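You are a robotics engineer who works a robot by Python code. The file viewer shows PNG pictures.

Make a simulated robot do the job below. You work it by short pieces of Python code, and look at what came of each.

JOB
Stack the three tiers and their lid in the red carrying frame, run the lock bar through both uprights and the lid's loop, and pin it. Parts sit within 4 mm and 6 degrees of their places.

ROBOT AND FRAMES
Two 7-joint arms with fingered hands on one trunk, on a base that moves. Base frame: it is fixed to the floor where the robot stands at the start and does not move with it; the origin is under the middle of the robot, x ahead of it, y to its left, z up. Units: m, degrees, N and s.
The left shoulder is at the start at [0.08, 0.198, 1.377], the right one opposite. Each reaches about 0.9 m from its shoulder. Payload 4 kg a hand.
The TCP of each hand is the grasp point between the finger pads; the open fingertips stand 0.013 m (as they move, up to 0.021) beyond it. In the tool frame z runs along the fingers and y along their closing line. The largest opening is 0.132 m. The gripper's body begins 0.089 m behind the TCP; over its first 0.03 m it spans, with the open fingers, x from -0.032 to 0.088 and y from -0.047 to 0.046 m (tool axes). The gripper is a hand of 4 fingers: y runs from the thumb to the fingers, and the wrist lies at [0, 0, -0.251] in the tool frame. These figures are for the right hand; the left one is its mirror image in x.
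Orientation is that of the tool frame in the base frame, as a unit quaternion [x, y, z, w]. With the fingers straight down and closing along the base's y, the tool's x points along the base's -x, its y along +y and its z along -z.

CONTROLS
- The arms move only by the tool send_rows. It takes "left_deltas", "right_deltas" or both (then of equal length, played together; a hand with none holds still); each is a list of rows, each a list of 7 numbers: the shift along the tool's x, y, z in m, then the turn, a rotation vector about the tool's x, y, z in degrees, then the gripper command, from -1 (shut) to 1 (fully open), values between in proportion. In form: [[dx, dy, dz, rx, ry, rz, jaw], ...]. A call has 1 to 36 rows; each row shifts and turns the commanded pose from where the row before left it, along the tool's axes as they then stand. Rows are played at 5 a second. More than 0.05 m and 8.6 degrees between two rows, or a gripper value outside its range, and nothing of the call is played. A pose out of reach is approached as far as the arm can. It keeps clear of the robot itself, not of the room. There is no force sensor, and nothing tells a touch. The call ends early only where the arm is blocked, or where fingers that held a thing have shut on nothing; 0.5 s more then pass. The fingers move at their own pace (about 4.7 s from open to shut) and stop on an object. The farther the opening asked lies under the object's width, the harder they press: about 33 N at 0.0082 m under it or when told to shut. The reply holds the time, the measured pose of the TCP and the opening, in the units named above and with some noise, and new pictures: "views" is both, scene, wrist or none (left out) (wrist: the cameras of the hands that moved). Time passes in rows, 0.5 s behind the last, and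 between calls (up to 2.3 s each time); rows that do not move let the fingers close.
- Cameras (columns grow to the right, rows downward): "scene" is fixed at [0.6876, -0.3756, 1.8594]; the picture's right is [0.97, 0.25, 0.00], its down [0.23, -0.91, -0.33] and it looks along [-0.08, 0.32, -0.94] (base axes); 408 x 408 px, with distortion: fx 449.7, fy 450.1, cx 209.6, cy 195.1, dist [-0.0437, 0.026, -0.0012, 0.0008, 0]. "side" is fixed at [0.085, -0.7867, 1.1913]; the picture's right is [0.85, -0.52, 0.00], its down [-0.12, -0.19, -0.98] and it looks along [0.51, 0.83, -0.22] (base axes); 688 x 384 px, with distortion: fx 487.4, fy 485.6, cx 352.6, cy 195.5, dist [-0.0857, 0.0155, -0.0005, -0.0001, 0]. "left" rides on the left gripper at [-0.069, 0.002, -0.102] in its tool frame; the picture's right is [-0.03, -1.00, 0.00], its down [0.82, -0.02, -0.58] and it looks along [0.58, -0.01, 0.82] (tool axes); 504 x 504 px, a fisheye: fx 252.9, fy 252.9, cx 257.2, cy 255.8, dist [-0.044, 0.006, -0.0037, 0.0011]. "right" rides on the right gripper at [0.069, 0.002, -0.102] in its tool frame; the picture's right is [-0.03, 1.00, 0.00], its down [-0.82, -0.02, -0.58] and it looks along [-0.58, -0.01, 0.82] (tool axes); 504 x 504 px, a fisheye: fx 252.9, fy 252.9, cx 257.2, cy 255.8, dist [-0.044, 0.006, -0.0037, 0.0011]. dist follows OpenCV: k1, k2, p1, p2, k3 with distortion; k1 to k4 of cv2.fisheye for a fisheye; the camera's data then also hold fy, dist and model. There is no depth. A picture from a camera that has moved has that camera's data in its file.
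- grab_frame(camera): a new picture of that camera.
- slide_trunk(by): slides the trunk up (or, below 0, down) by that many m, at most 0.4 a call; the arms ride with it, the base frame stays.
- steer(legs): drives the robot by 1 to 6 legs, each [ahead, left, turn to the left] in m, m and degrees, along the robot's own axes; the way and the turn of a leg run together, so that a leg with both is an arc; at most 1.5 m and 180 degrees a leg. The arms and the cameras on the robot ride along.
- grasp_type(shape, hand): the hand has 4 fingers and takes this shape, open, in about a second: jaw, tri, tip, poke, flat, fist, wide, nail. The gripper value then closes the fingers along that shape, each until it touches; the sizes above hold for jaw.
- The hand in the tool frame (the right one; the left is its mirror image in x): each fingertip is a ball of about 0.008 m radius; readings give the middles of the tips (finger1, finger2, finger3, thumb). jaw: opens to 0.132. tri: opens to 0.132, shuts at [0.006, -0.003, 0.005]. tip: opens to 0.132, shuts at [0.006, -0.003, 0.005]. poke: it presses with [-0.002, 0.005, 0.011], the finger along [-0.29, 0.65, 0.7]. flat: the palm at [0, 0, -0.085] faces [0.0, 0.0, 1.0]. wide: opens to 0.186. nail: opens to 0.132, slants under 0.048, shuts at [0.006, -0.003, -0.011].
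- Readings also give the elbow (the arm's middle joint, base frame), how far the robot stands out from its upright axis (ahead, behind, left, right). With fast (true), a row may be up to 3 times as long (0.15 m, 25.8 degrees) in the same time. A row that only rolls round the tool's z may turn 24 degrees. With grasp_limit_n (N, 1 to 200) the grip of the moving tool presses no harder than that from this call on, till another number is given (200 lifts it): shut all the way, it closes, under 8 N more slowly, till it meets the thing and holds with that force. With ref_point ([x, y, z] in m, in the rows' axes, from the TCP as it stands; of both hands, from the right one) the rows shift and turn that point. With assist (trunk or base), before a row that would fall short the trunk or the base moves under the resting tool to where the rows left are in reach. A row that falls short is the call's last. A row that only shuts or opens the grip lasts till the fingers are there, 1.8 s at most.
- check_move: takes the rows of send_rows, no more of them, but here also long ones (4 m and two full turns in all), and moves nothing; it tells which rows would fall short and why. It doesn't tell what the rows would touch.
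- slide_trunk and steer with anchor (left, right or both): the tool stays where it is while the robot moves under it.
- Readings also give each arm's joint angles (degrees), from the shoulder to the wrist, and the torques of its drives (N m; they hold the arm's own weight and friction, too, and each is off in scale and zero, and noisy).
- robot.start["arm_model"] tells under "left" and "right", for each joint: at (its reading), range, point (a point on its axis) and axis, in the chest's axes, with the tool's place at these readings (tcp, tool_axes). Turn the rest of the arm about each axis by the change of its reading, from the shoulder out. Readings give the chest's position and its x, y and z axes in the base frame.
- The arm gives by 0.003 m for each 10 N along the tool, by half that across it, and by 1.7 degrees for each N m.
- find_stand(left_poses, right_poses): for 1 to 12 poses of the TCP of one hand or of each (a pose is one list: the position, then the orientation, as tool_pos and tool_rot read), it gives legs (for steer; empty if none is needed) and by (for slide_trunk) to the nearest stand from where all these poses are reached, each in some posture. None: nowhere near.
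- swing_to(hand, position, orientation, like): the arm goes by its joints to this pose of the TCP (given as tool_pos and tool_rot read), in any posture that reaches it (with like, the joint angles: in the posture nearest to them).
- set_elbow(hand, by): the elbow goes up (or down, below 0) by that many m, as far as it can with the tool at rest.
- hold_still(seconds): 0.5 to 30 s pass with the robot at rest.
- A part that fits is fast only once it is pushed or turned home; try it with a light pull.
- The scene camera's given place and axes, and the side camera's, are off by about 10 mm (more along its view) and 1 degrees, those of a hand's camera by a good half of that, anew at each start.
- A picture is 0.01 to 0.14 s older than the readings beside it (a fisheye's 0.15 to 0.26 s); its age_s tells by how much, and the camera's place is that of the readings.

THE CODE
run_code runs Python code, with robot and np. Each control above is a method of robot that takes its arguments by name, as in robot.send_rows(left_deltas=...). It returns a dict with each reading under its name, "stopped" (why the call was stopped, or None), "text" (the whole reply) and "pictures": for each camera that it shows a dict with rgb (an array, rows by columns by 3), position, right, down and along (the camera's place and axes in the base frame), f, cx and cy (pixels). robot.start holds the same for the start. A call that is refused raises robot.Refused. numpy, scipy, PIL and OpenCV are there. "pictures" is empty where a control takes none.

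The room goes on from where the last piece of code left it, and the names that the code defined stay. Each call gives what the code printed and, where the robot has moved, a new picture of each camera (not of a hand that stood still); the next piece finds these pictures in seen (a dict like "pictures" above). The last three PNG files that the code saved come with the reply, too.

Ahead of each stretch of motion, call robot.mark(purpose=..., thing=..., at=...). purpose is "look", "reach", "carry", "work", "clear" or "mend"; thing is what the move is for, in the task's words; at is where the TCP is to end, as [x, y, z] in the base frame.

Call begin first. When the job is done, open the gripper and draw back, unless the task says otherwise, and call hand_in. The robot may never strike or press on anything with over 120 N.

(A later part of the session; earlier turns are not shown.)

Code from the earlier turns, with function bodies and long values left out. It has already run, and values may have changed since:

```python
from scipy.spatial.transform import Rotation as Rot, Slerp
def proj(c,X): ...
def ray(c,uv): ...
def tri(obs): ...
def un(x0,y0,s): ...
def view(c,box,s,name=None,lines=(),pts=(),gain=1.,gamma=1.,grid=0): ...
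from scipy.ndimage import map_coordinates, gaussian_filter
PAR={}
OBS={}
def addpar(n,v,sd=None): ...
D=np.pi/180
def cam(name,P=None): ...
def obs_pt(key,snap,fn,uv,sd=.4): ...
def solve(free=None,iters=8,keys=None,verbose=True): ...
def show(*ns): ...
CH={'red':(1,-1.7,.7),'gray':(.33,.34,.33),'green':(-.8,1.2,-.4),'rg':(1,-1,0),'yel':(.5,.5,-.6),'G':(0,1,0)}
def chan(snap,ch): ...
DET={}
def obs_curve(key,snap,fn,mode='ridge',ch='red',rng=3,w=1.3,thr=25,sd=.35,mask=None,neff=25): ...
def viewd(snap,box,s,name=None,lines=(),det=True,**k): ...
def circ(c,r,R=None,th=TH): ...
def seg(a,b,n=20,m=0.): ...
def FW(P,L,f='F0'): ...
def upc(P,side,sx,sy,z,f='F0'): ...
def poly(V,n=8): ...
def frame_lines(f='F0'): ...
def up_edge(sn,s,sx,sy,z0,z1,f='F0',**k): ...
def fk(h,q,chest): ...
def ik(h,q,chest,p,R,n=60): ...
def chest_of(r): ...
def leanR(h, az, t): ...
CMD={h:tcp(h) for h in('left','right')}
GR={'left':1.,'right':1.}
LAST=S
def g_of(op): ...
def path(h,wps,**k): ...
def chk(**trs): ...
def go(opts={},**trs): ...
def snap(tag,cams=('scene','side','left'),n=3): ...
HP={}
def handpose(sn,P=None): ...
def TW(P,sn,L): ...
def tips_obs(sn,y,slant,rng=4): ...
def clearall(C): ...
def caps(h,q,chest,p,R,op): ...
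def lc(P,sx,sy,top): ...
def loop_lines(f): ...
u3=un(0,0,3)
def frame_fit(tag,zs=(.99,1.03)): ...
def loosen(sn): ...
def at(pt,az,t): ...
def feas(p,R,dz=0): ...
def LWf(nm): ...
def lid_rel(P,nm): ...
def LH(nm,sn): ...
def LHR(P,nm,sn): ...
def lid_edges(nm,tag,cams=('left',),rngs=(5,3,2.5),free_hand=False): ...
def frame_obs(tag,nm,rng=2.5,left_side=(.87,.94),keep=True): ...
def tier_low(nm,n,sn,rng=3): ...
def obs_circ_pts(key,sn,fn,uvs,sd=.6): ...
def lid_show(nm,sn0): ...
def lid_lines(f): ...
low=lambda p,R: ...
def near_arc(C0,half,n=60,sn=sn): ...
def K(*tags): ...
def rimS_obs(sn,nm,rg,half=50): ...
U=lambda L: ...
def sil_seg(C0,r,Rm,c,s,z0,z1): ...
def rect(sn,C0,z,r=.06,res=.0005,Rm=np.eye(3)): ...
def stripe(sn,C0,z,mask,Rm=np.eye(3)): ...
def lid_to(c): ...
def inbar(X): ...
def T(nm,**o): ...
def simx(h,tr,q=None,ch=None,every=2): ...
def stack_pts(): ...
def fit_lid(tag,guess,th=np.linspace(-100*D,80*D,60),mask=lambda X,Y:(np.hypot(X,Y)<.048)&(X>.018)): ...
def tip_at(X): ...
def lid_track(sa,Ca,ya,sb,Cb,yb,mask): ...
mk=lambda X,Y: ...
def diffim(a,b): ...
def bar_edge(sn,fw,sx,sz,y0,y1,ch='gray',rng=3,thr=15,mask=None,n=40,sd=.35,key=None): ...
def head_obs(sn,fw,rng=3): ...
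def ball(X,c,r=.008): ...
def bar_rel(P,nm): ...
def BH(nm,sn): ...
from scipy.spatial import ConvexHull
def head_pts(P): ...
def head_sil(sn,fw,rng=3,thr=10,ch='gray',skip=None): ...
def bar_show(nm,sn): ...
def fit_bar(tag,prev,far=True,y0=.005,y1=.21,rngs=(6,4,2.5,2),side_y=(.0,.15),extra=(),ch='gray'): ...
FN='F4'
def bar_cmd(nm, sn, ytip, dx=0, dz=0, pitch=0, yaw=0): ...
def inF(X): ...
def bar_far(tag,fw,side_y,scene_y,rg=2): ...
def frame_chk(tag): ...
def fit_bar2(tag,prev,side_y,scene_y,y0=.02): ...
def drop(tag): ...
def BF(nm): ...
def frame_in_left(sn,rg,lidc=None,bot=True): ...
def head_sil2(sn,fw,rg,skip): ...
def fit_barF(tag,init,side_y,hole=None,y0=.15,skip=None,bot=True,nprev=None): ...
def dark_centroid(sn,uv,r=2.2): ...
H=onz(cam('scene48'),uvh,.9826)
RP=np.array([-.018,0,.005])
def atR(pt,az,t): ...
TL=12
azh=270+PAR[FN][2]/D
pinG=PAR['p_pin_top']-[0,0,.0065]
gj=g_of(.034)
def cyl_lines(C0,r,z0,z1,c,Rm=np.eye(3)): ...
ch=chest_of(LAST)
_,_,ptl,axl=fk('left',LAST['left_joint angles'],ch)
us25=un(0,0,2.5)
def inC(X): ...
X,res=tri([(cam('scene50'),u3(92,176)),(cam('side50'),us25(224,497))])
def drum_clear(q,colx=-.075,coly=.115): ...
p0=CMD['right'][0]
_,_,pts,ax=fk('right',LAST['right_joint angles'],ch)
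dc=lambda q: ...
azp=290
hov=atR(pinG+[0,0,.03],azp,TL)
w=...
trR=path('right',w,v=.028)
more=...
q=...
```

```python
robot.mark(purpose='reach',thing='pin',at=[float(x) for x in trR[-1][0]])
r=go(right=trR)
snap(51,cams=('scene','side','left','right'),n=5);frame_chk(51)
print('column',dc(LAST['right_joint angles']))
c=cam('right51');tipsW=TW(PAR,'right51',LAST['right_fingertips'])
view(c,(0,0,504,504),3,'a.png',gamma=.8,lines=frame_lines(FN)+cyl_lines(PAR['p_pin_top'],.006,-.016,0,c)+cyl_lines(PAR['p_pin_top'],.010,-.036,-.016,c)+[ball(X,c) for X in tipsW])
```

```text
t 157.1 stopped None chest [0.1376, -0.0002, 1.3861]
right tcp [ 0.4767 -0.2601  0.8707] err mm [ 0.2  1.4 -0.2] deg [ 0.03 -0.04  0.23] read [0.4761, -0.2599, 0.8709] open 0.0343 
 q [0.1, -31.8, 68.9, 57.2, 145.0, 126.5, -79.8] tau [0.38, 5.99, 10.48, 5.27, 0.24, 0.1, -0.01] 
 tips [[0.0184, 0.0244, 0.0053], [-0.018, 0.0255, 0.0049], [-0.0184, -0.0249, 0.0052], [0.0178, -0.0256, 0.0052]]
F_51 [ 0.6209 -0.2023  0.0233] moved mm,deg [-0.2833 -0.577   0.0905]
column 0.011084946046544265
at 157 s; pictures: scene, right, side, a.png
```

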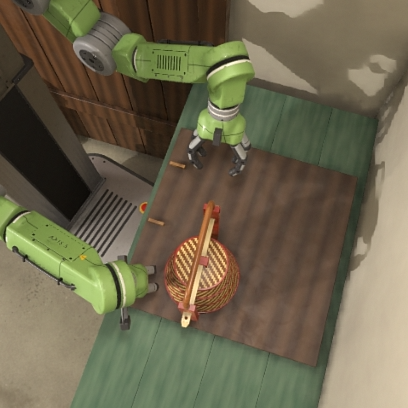

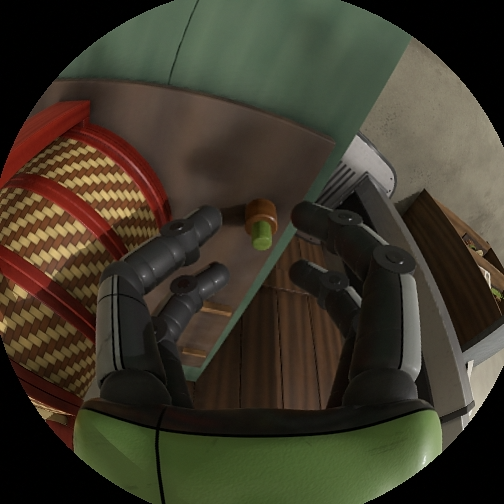

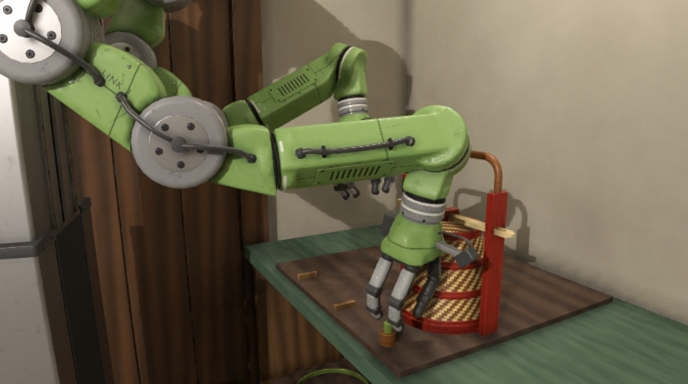

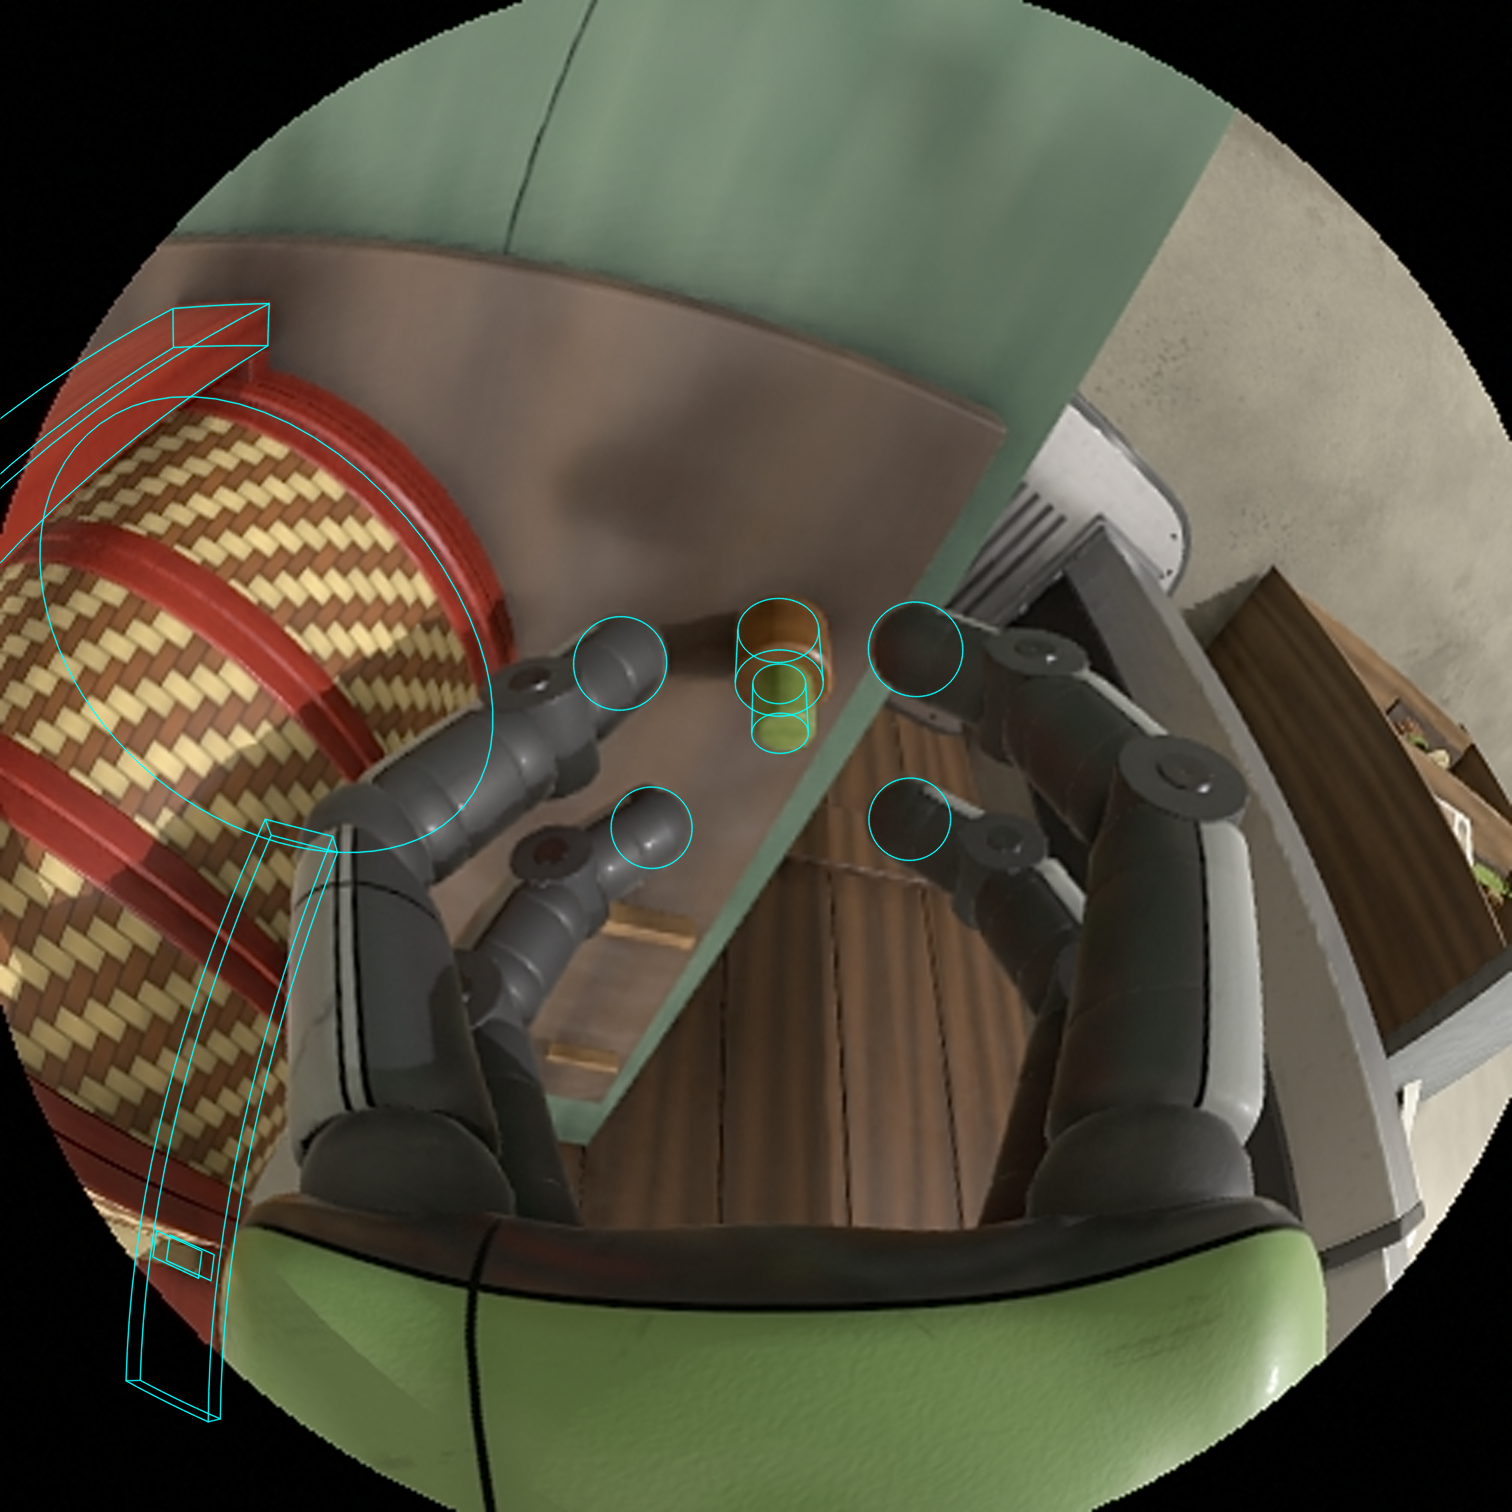

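```python
def hull_obs(key,sn,fpts,rng=3,thr=10,ch='gray',sign=1,skip=None,n=60,sd=.7):
    c=cam(sn);q=proj(c,fpts(PAR));V=q[ConvexHull(q).vertices];V=np.vstack([V,V[:1]])
    s=np.r_[0,np.cumsum(np.linalg.norm(np.diff(V,axis=0),axis=1))];u=np.linspace(0,s[-1],n,endpoint=False)
    Q=np.c_[np.interp(u,s,V[:,0]),np.interp(u,s,V[:,1])];t=np.roll(Q,-1,0)-np.roll(Q,1,0);t/=np.linalg.norm(t,axis=1)[:,None];nn=np.c_[t[:,1],-t[:,0]]
    I=chan(sn,ch);ss=np.arange(-rng,rng+.01,.1)
    def smp(o): p=Q[:,None]+nn[:,None]*(ss+o)[None,:,None];return map_coordinates(I,[p[...,1],p[...,0]],order=1,mode='nearest')
    g=-(smp(.5)+smp(1)-smp(-.5)-smp(-1))/2;g=np.abs(g) if sign==0 else sign*g
    g=gaussian_filter(g,(0,3),mode='nearest');j=g.argmax(1);ok=(g.max(1)>thr)&(j>0)&(j<len(ss)-1)
    if skip is not None: ok&=~skip(Q)
    key=key+'_'+sn
    if ok.sum()<4: OBS.pop(key,None);return 0
    uv=(Q+nn*ss[j][:,None])[ok];nn=nn[ok]
    def f(P): qq=proj(cam(sn,P),fpts(P));return ((qq@nn.T).max(0)-np.sum(uv*nn,1))/sd
    OBS[key]=f;DET[key]=(sn,uv);return int(ok.sum())
T36=np.linspace(0,2*np.pi,48,endpoint=False)
def cyl_pts(r,z0,z1,rc=.001): return np.vstack([circ([0,0,z],rr,th=T36) for rr,z in[(r-rc,z0),(r-.3*rc,z0+.3*rc),(r,z0+rc),(r,z1-rc),(r-.3*rc,z1-.3*rc),(r-rc,z1)]])
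addpar('pind',[.006,.016,.010],[.0005,.001,.0005]);addpar('hold',PAR['p_pin_top'][:2],[.002,.002])
OBS['pin_in_hold51']=lambda P:(P['hold']-P['p_pin_top'][:2])/.0004
CH['gb']=(0,1,-1);CH['rb']=(1,0,-1)
headW=lambda P:P['p_pin_top']+cyl_pts(P['pind'][0],-P['pind'][1],0)
holdW=lambda P:np.r_[P['hold'],0]+cyl_pts(P['pind'][2],P['zb'][0],P['p_pin_top'][2]-P['pind'][1])
sn='right51';loosen(sn);loosen('right50')
obs_pt('bc_right51',sn,lambda P:P['p_board_nr'],u3(1005,430),1.)
FRR=['n_right51','n_right50','n_right0','n_right1','cam_right','int_right','p_pin_top','pind','hold']
for rg in(4,2.5,2):
    tips_obs('right51',.025,45,rg)
    for s_ in('right51','right50','right0','side37','scene48'):
        hull_obs('pinhead',s_,headW,rg if s_[0]=='r' else 2,6,'green',n=60 if s_=='right51' else 24)
    qh=proj(cam(sn),PAR['p_pin_top']-[0,0,.016])[0]
    hull_obs('holder',sn,holdW,rg,6,'rb',skip=lambda Q:Q[:,1]>qh[1]+3)
    k=dict(rng=rg,thr=12,f=FN)
    up_edge(sn,-1,1,-1,.815,.84,**k)
    obs_curve('upbot_'+sn,sn,lambda P,c:seg(upc(P,-1,-1,-1,P['zb'][0],FN),upc(P,-1,1,-1,P['zb'][0],FN),10,.15),mode='edge',rng=rg,thr=10,neff=3)
    obs_curve('upbot2_'+sn,sn,lambda P,c:seg(upc(P,-1,-1,-1,P['zb'][0],FN),upc(P,-1,-1,1,P['zb'][0],FN),10,.15),mode='edge',rng=rg,thr=10,neff=3)
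    tier_low('L_30','L',sn,rg);OBS.pop('rimlowL_'+sn,None)
    obs_curve('trayb_'+sn,sn,lambda P,c:circ(FW(P,[0,0,P['zb'][0]],FN),P['trayd'][0]+P['trayd'][2],th=np.linspace(175*D,250*D,40)),mode='edge',neff=5,rng=rg,thr=12,sd=.6)
    keys=[k_ for k_ in OBS if 'right' in k_ or 'pin' in k_]
    solve(free=FRR,keys=keys)
show('p_pin_top','hold','pind','cam_right','int_right')
ph,Rh=handpose(sn);print('off',ph-CMD['right'][0],Rot.from_matrix(Rh@CMD['right'][1].T).as_rotvec()/D,'pinch-pin',TW(PAR,sn,RP)-PAR['p_pin_top'])
c=cam(sn);tipsW=TW(PAR,sn,[[a*.018,b*.025,.005] for a in(-1,1) for b in(-1,1)])
viewd(sn,(180,180,340,310),9,'a.png',gamma=.8,lines=cyl_lines(PAR['p_pin_top'],PAR['pind'][0],-PAR['pind'][1],0,c)+[ball(X,c) for X in tipsW])
c=cam('side51');viewd('side51',(350,280,450,360),12,'c.png',gamma=.7,lines=cyl_lines(PAR['p_pin_top'],PAR['pind'][0],-PAR['pind'][1],0,c)+[ball(X,c) for X in tipsW])
```

```text
iters 3 rms 0.48163265306122444 worst [('up-111_right0', 1.9), ('pin_in_hold51', 1.1), ('pin_left24', 1.0), ('bc_right51', 1.0), ('tipe3_right51', 1.0), ('tipe2_right0', 0.9), ('tipe0_right51', 0.9), ('pin_left14', 0.8)]
iters 2 rms 0.4755102040816327 worst [('up-111_right0', 1.9), ('tipe3_right51', 1.0), ('tipe2_right0', 0.9), ('pin_left24', 0.9), ('pin_in_hold51', 0.9), ('bc_right51', 0.9), ('tipe0_right51', 0.9), ('pin_left14', 0.8)]
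iters 2 rms 0.48163265306122444 worst [('up-111_right0', 1.9), ('pin_left24', 1.0), ('pin_in_hold51', 1.0), ('tipe3_right51', 1.0), ('tipe2_right0', 0.9), ('bc_right51', 0.9), ('tipe0_right51', 0.9), ('pin_left14', 0.8)]
p_pin_top [ 0.4701 -0.2438  0.8462] +- [0.0001 0.0001 0.0002]
hold [ 0.47   -0.2433] +- [0.0002 0.0003]
pind [0.0063 0.0162 0.0112] +- [0.0001 0.0003 0.0001]
cam_right [ 0.0011 -0.0017 -0.0078 -0.0024 -0.0136  0.0097] +- [0.0003 0.0002 0.0003 0.0023 0.0025 0.0011]
int_right [-0.0007 -0.1675 -0.1828] +- [0.001  0.4035 0.395 ]
off [ 0.0011  0.0022 -0.0004] [ 0.1893 -0.0583  0.1029] pinch-pin [0.0011 0.0021 0.0232]
at 157 s; pictures: a.png, c.png
```

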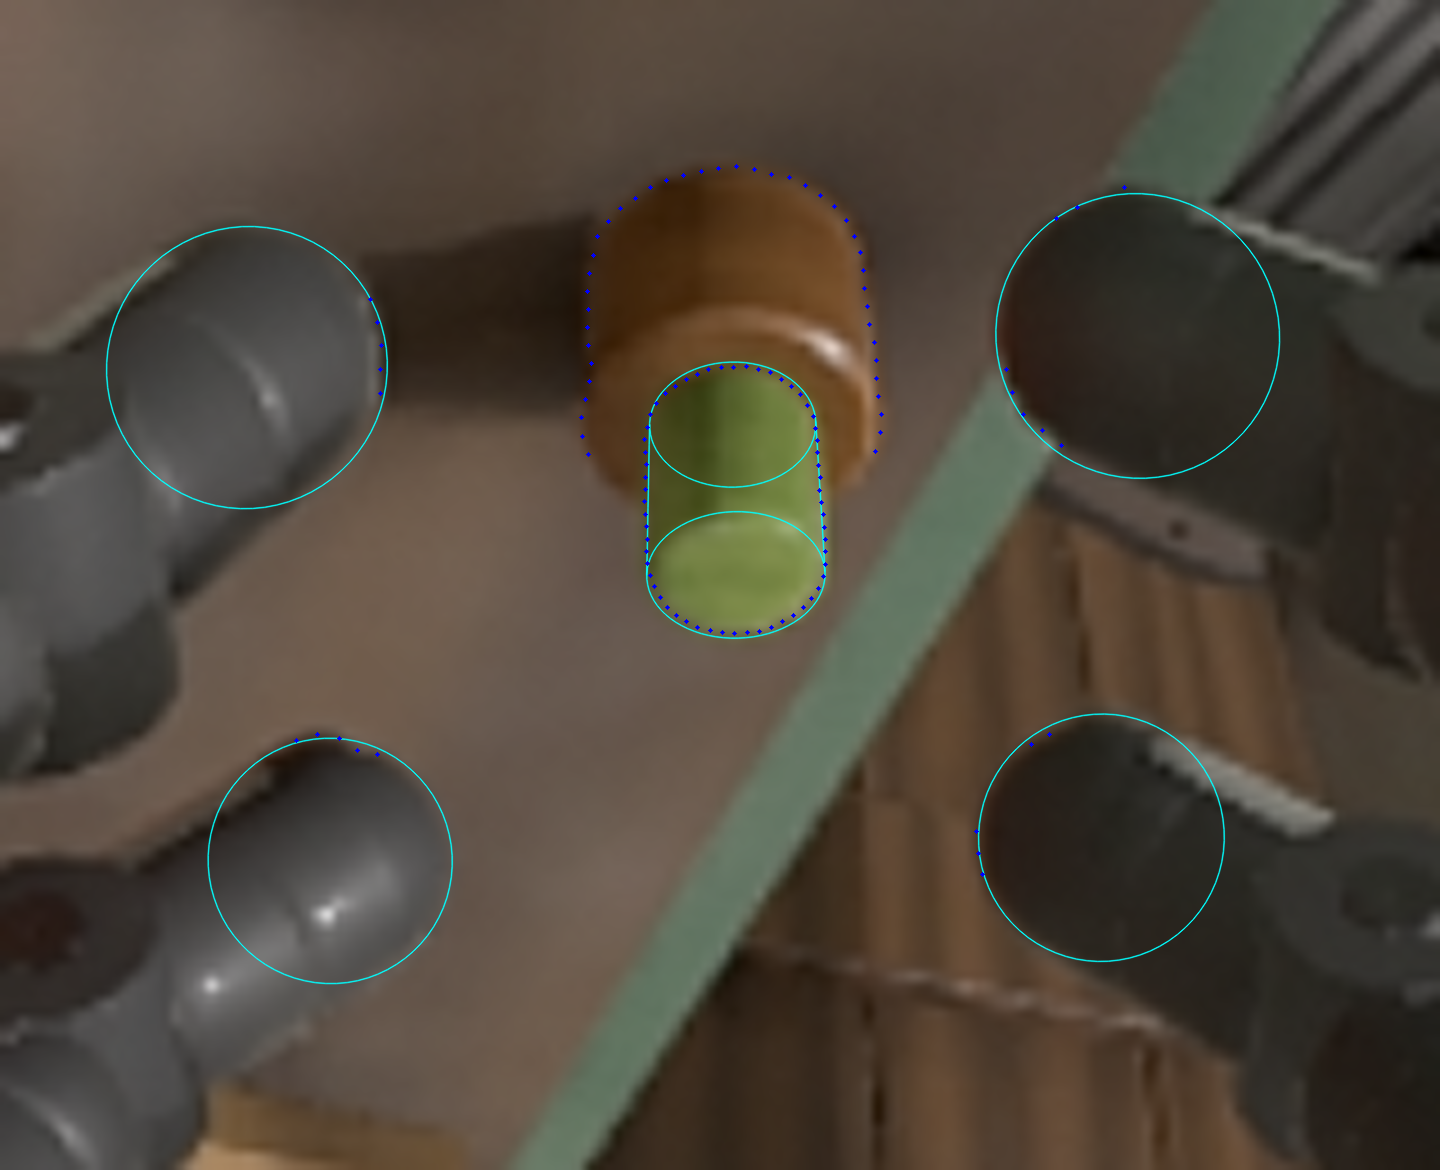

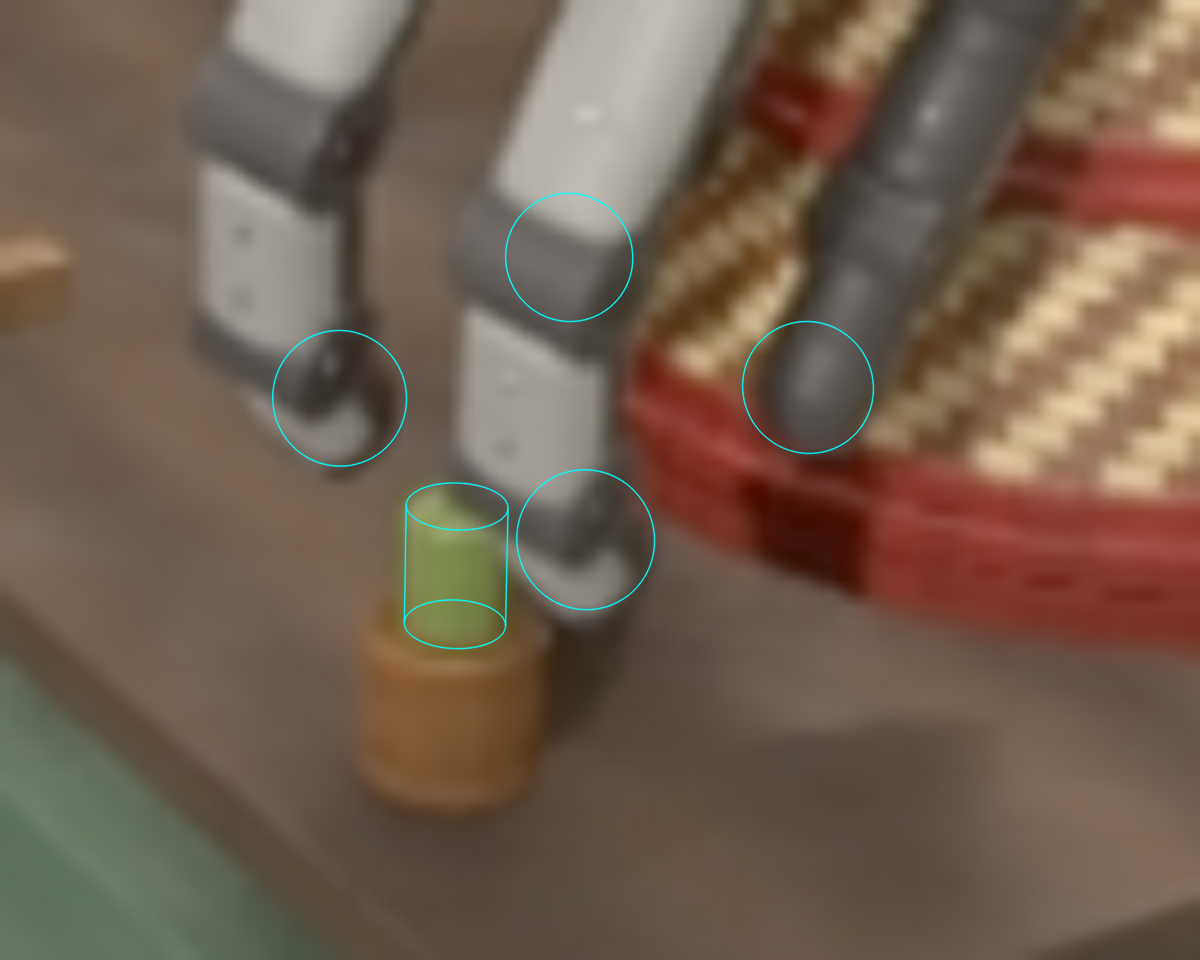

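```python
p0,R0=CMD['right'];d=PAR['p_pin_top']-[0,0,.0062]-TW(PAR,'right51',RP)
r=go(right=path('right',[(p0+d,R0,g_of(.026))],N=5))
snap(52,cams=('scene','side','right'),n=5)
sn='right52';loosen(sn);PAR['n_right52']=PAR['n_right51'].copy()*.5
def base_obs(sn,rg):
    obs_curve('upbot_'+sn,sn,lambda P,c:seg(upc(P,-1,-1,-1,P['zb'][0],FN),upc(P,-1,1,-1,P['zb'][0],FN),10,.15),mode='edge',rng=rg,thr=10,neff=3)
    obs_curve('upbot2_'+sn,sn,lambda P,c:seg(upc(P,-1,-1,-1,P['zb'][0],FN),upc(P,-1,-1,1,P['zb'][0],FN),10,.15),mode='edge',rng=rg,thr=10,neff=3)
    obs_curve('trayb_'+sn,sn,lambda P,c:circ(FW(P,[0,0,P['zb'][0]],FN),P['trayd'][0]+P['trayd'][2],th=np.linspace(195*D,250*D,40)),mode='edge',neff=5,rng=rg,thr=12,sd=.6)
for rg in(6,3,2):
    hull_obs('pinhead',sn,headW,rg,6,'green');base_obs(sn,rg);tips_obs(sn,.021,45,2)
    solve(free=['n_'+sn],keys=K(52),verbose=False)
keys=[k_ for k_ in OBS if 'right' in k_ or 'pin' in k_];solve(free=FRR+['n_'+sn],keys=keys)
ph,Rh=handpose(sn);print('off',ph-CMD['right'][0],'pinch-pin',TW(PAR,sn,RP)-PAR['p_pin_top'],'in tool',Rh.T@(PAR['p_pin_top']-[0,0,.0062]-ph))
c=cam(sn);tipsW=TW(PAR,sn,[[a*.018,b*.021,.005] for a in(-1,1) for b in(-1,1)])
viewd(sn,(180,180,340,310),9,'a.png',gamma=.8,lines=cyl_lines(PAR['p_pin_top'],PAR['pind'][0],-PAR['pind'][1],0,c)+[ball(X,c) for X in tipsW])
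c=cam('side52');viewd('side52',(350,280,450,360),12,'c.png',gamma=.7,lines=cyl_lines(PAR['p_pin_top'],PAR['pind'][0],-PAR['pind'][1],0,c)+[ball(X,c) for X in tipsW])
```

```text
t 158.6 stopped None chest [0.1374, -0.0007, 1.3873]
right tcp [ 0.4764 -0.2611  0.842 ] err mm [1.1 2.5 0.5] deg [ 0.17 -0.04  0.18] read [0.4743, -0.2629, 0.8428] open 0.0256 
 q [0.5, -29.9, 65.3, 54.5, 148.8, 119.9, -77.0] tau [0.13, 5.5, 10.48, 5.75, 0.26, 0.05, 0.0] 
 tips [[0.0171, 0.0213, 0.0064], [-0.0177, 0.0213, 0.0057], [-0.0182, -0.0211, 0.0064], [0.0181, -0.0209, 0.0047]]
iters 1 rms 0.46851851851851856 worst [('up-111_right0', 1.8), ('pin_in_hold51', 1.1), ('pin_left24', 1.0), ('bc_right51', 1.0), ('tipe3_right51', 1.0), ('tipe2_right0', 0.9), ('pin_left14', 0.9), ('tipe0_right51', 0.9)]
off [ 0.0007  0.0016 -0.0009] pinch-pin [-0.0005 -0.0007 -0.0068] in tool [-0.0186 -0.0007  0.0045]
at 159 s; pictures: scene, right, side, a.png, c.png
```

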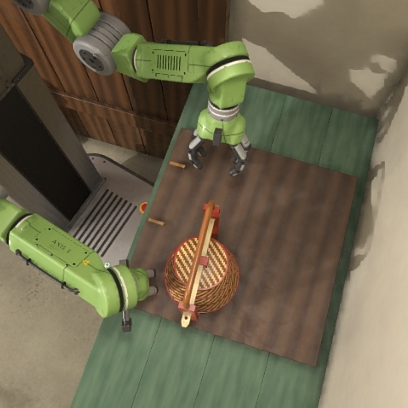

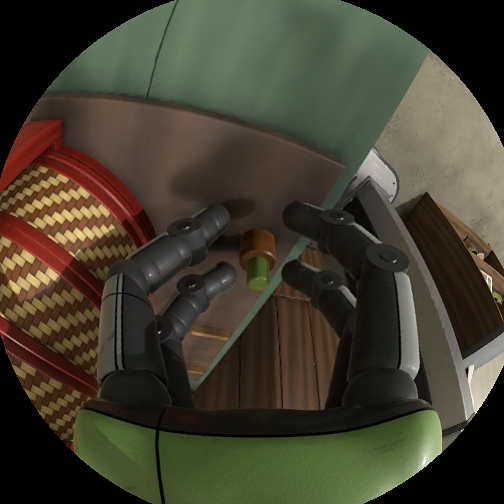

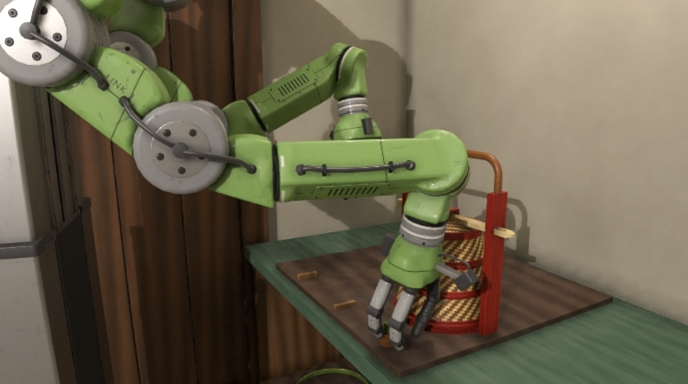

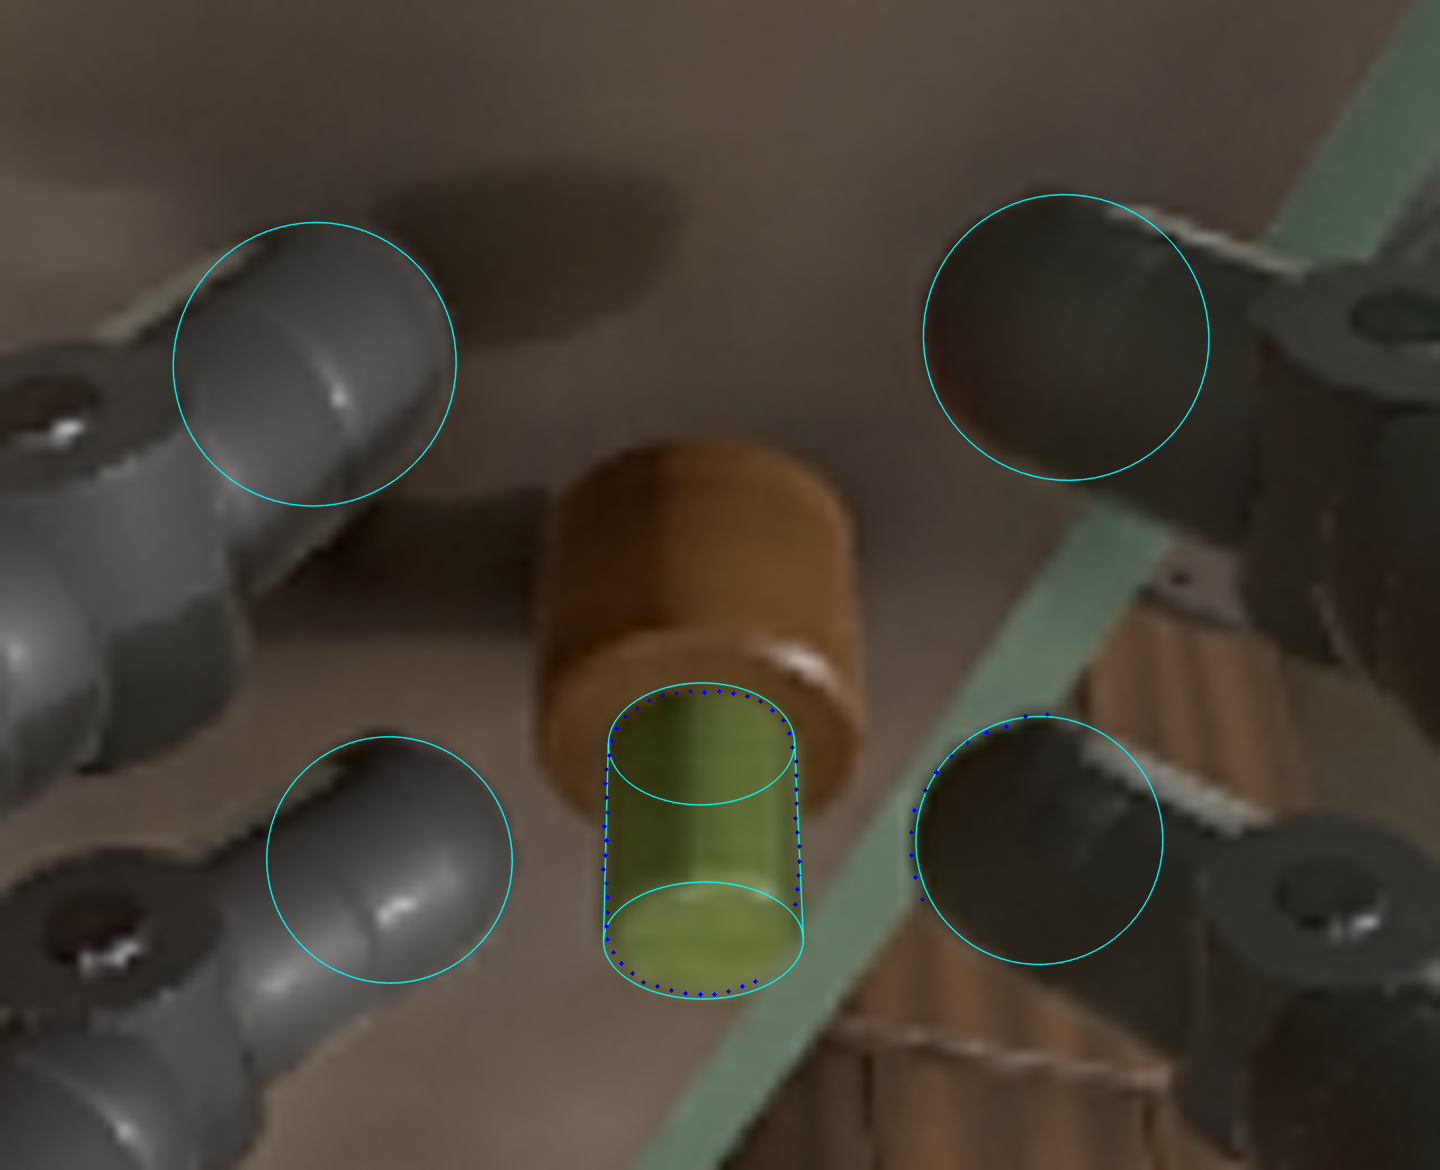

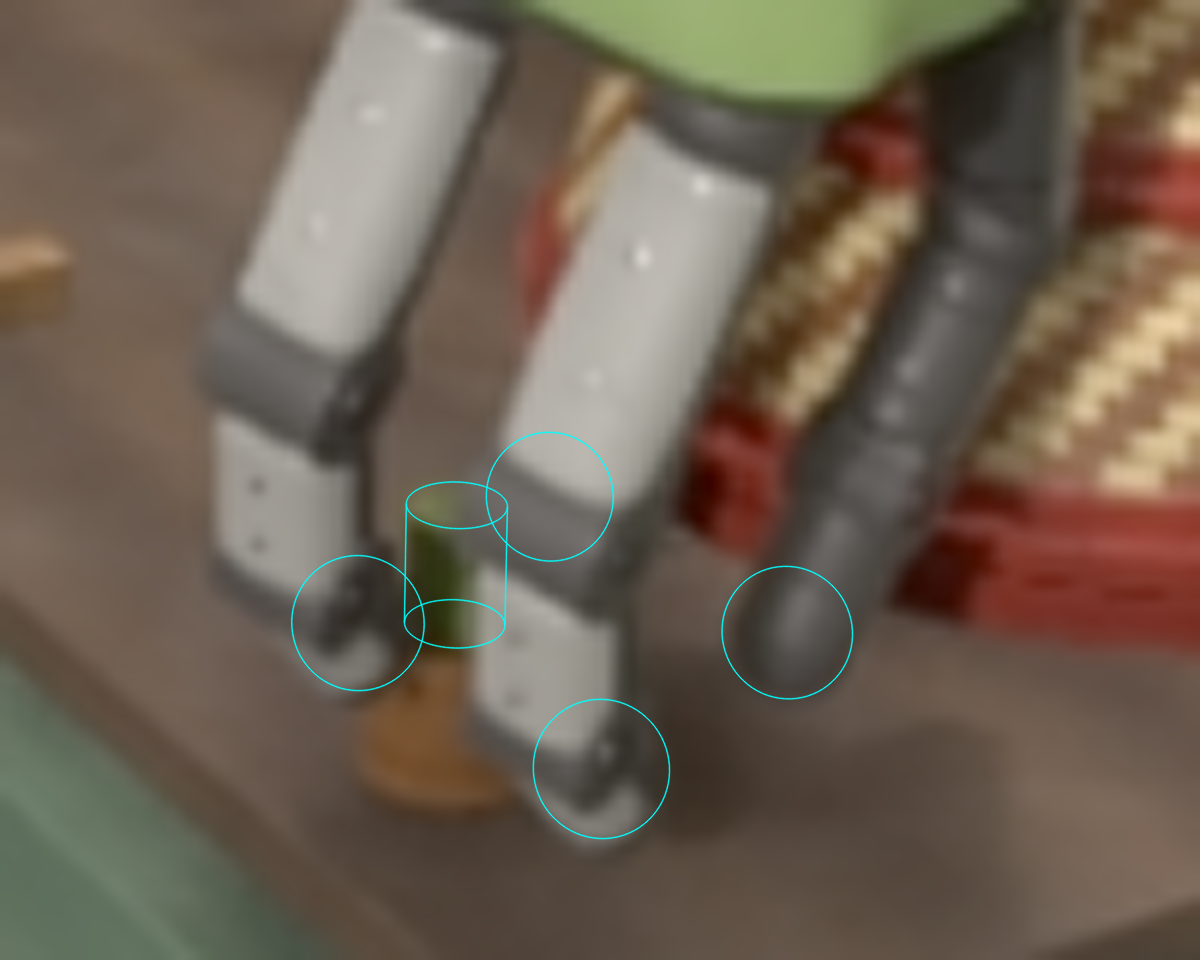

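```python
p0,R0=CMD['right'];p1=p0+[.0005,.0007,.0013];gp=g_of(.005)
r=go(dict(grasp_limit_n=12),right=[(p1,R0,g_of(.02)),(p1,R0,gp),(p1,R0,gp)])
snap(53,cams=('scene','side','right'),n=4)
sn='right53';loosen(sn);PAR['n_right53']=PAR['n_right52'].copy()
for rg in(3,2): base_obs(sn,rg);solve(free=['n_'+sn],keys=K(53),verbose=False)
c=cam(sn);tipsW=TW(PAR,sn,LAST['right_fingertips'])
viewd(sn,(180,180,340,310),9,'a.png',gamma=.7,lines=cyl_lines(PAR['p_pin_top'],PAR['pind'][0],-PAR['pind'][1],0,c))
```

```text
t 160.6 stopped None chest [0.1374, -0.0007, 1.3873]
right tcp [ 0.4764 -0.2607  0.8422] err mm [ 0.6  2.2 -0.5] deg [0.09 0.04 0.3 ] read [0.4763, -0.2621, 0.8427] open 0.0097 
 q [0.3, -29.9, 65.3, 54.5, 148.8, 119.9, -76.8] tau [0.34, 6.12, 10.1, 5.46, 0.21, 0.21, 0.04] 
 tips [[0.0176, 0.0069, 0.0025], [-0.018, 0.0134, 0.0041], [-0.0174, -0.0133, 0.0039], [0.0183, -0.0109, 0.004]]
at 161 s; pictures: scene, right, side, a.png
```

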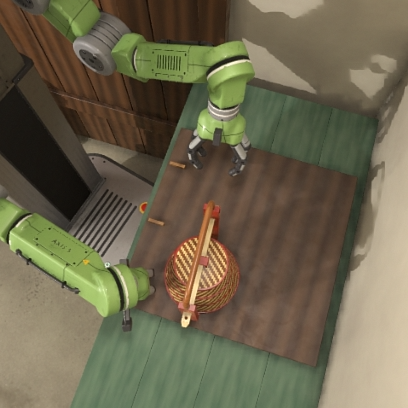

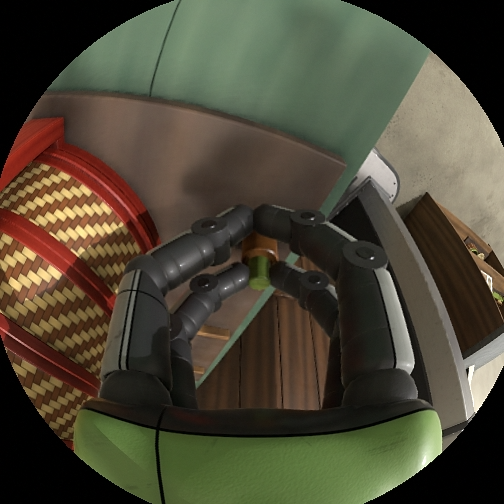

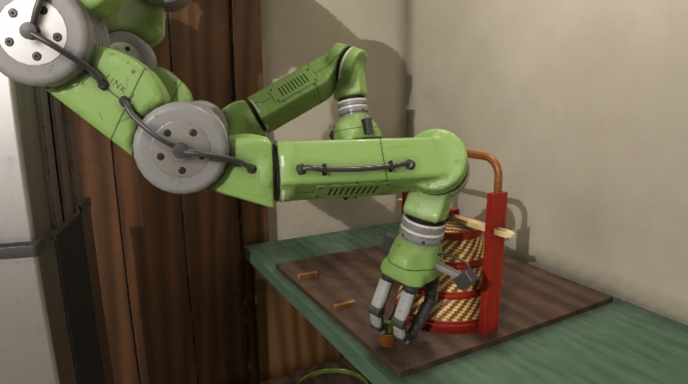

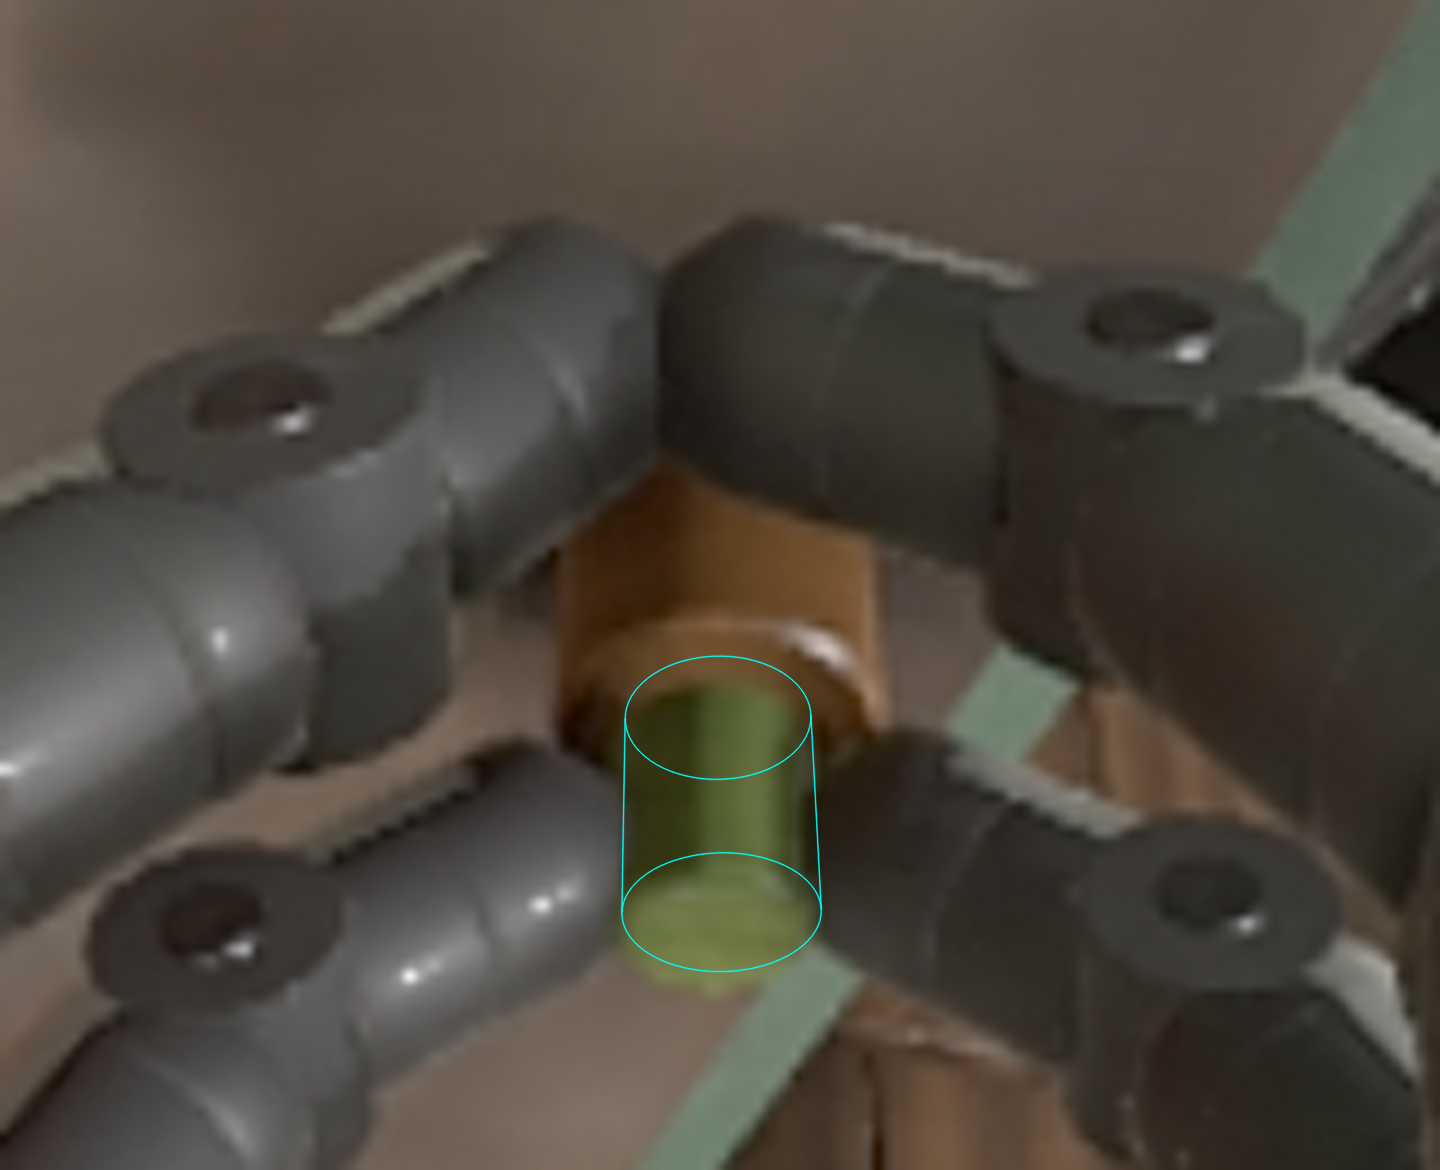

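```python
p0,R0=CMD['right']
robot.mark(purpose='carry',thing='pin',at=[float(x) for x in atR(H+[0,0,.0105],azh,TL)[0]])
r=go(right=path('right',[(p0+[0,0,.034],R0)],v=.008))
snap(54,cams=('scene','side','right'),n=6)
view(cam('right54'),(220,205,300,300),14,'a.png',gamma=.6)
view(cam('side54'),(360,290,430,360),14,'c.png',gamma=.7)
```

```text
t 162.5 stopped None chest [0.1374, -0.0006, 1.3873]
right tcp [ 0.4757 -0.2614  0.8774] err mm [-0.1  1.5  0.6] deg [0.08 0.01 0.21] read [0.4761, -0.2618, 0.8778] open 0.01 
 q [0.3, -32.8, 71.2, 56.0, 144.8, 126.8, -80.2] tau [-0.6, 5.76, 10.24, 5.82, 0.18, 0.19, 0.04] 
 tips [[0.0174, 0.0038, 0.0015], [-0.018, 0.0114, 0.0044], [-0.0176, -0.0123, 0.0041], [0.0176, -0.0071, 0.0029]]
at 163 s; pictures: scene, right, side, a.png, c.png
```

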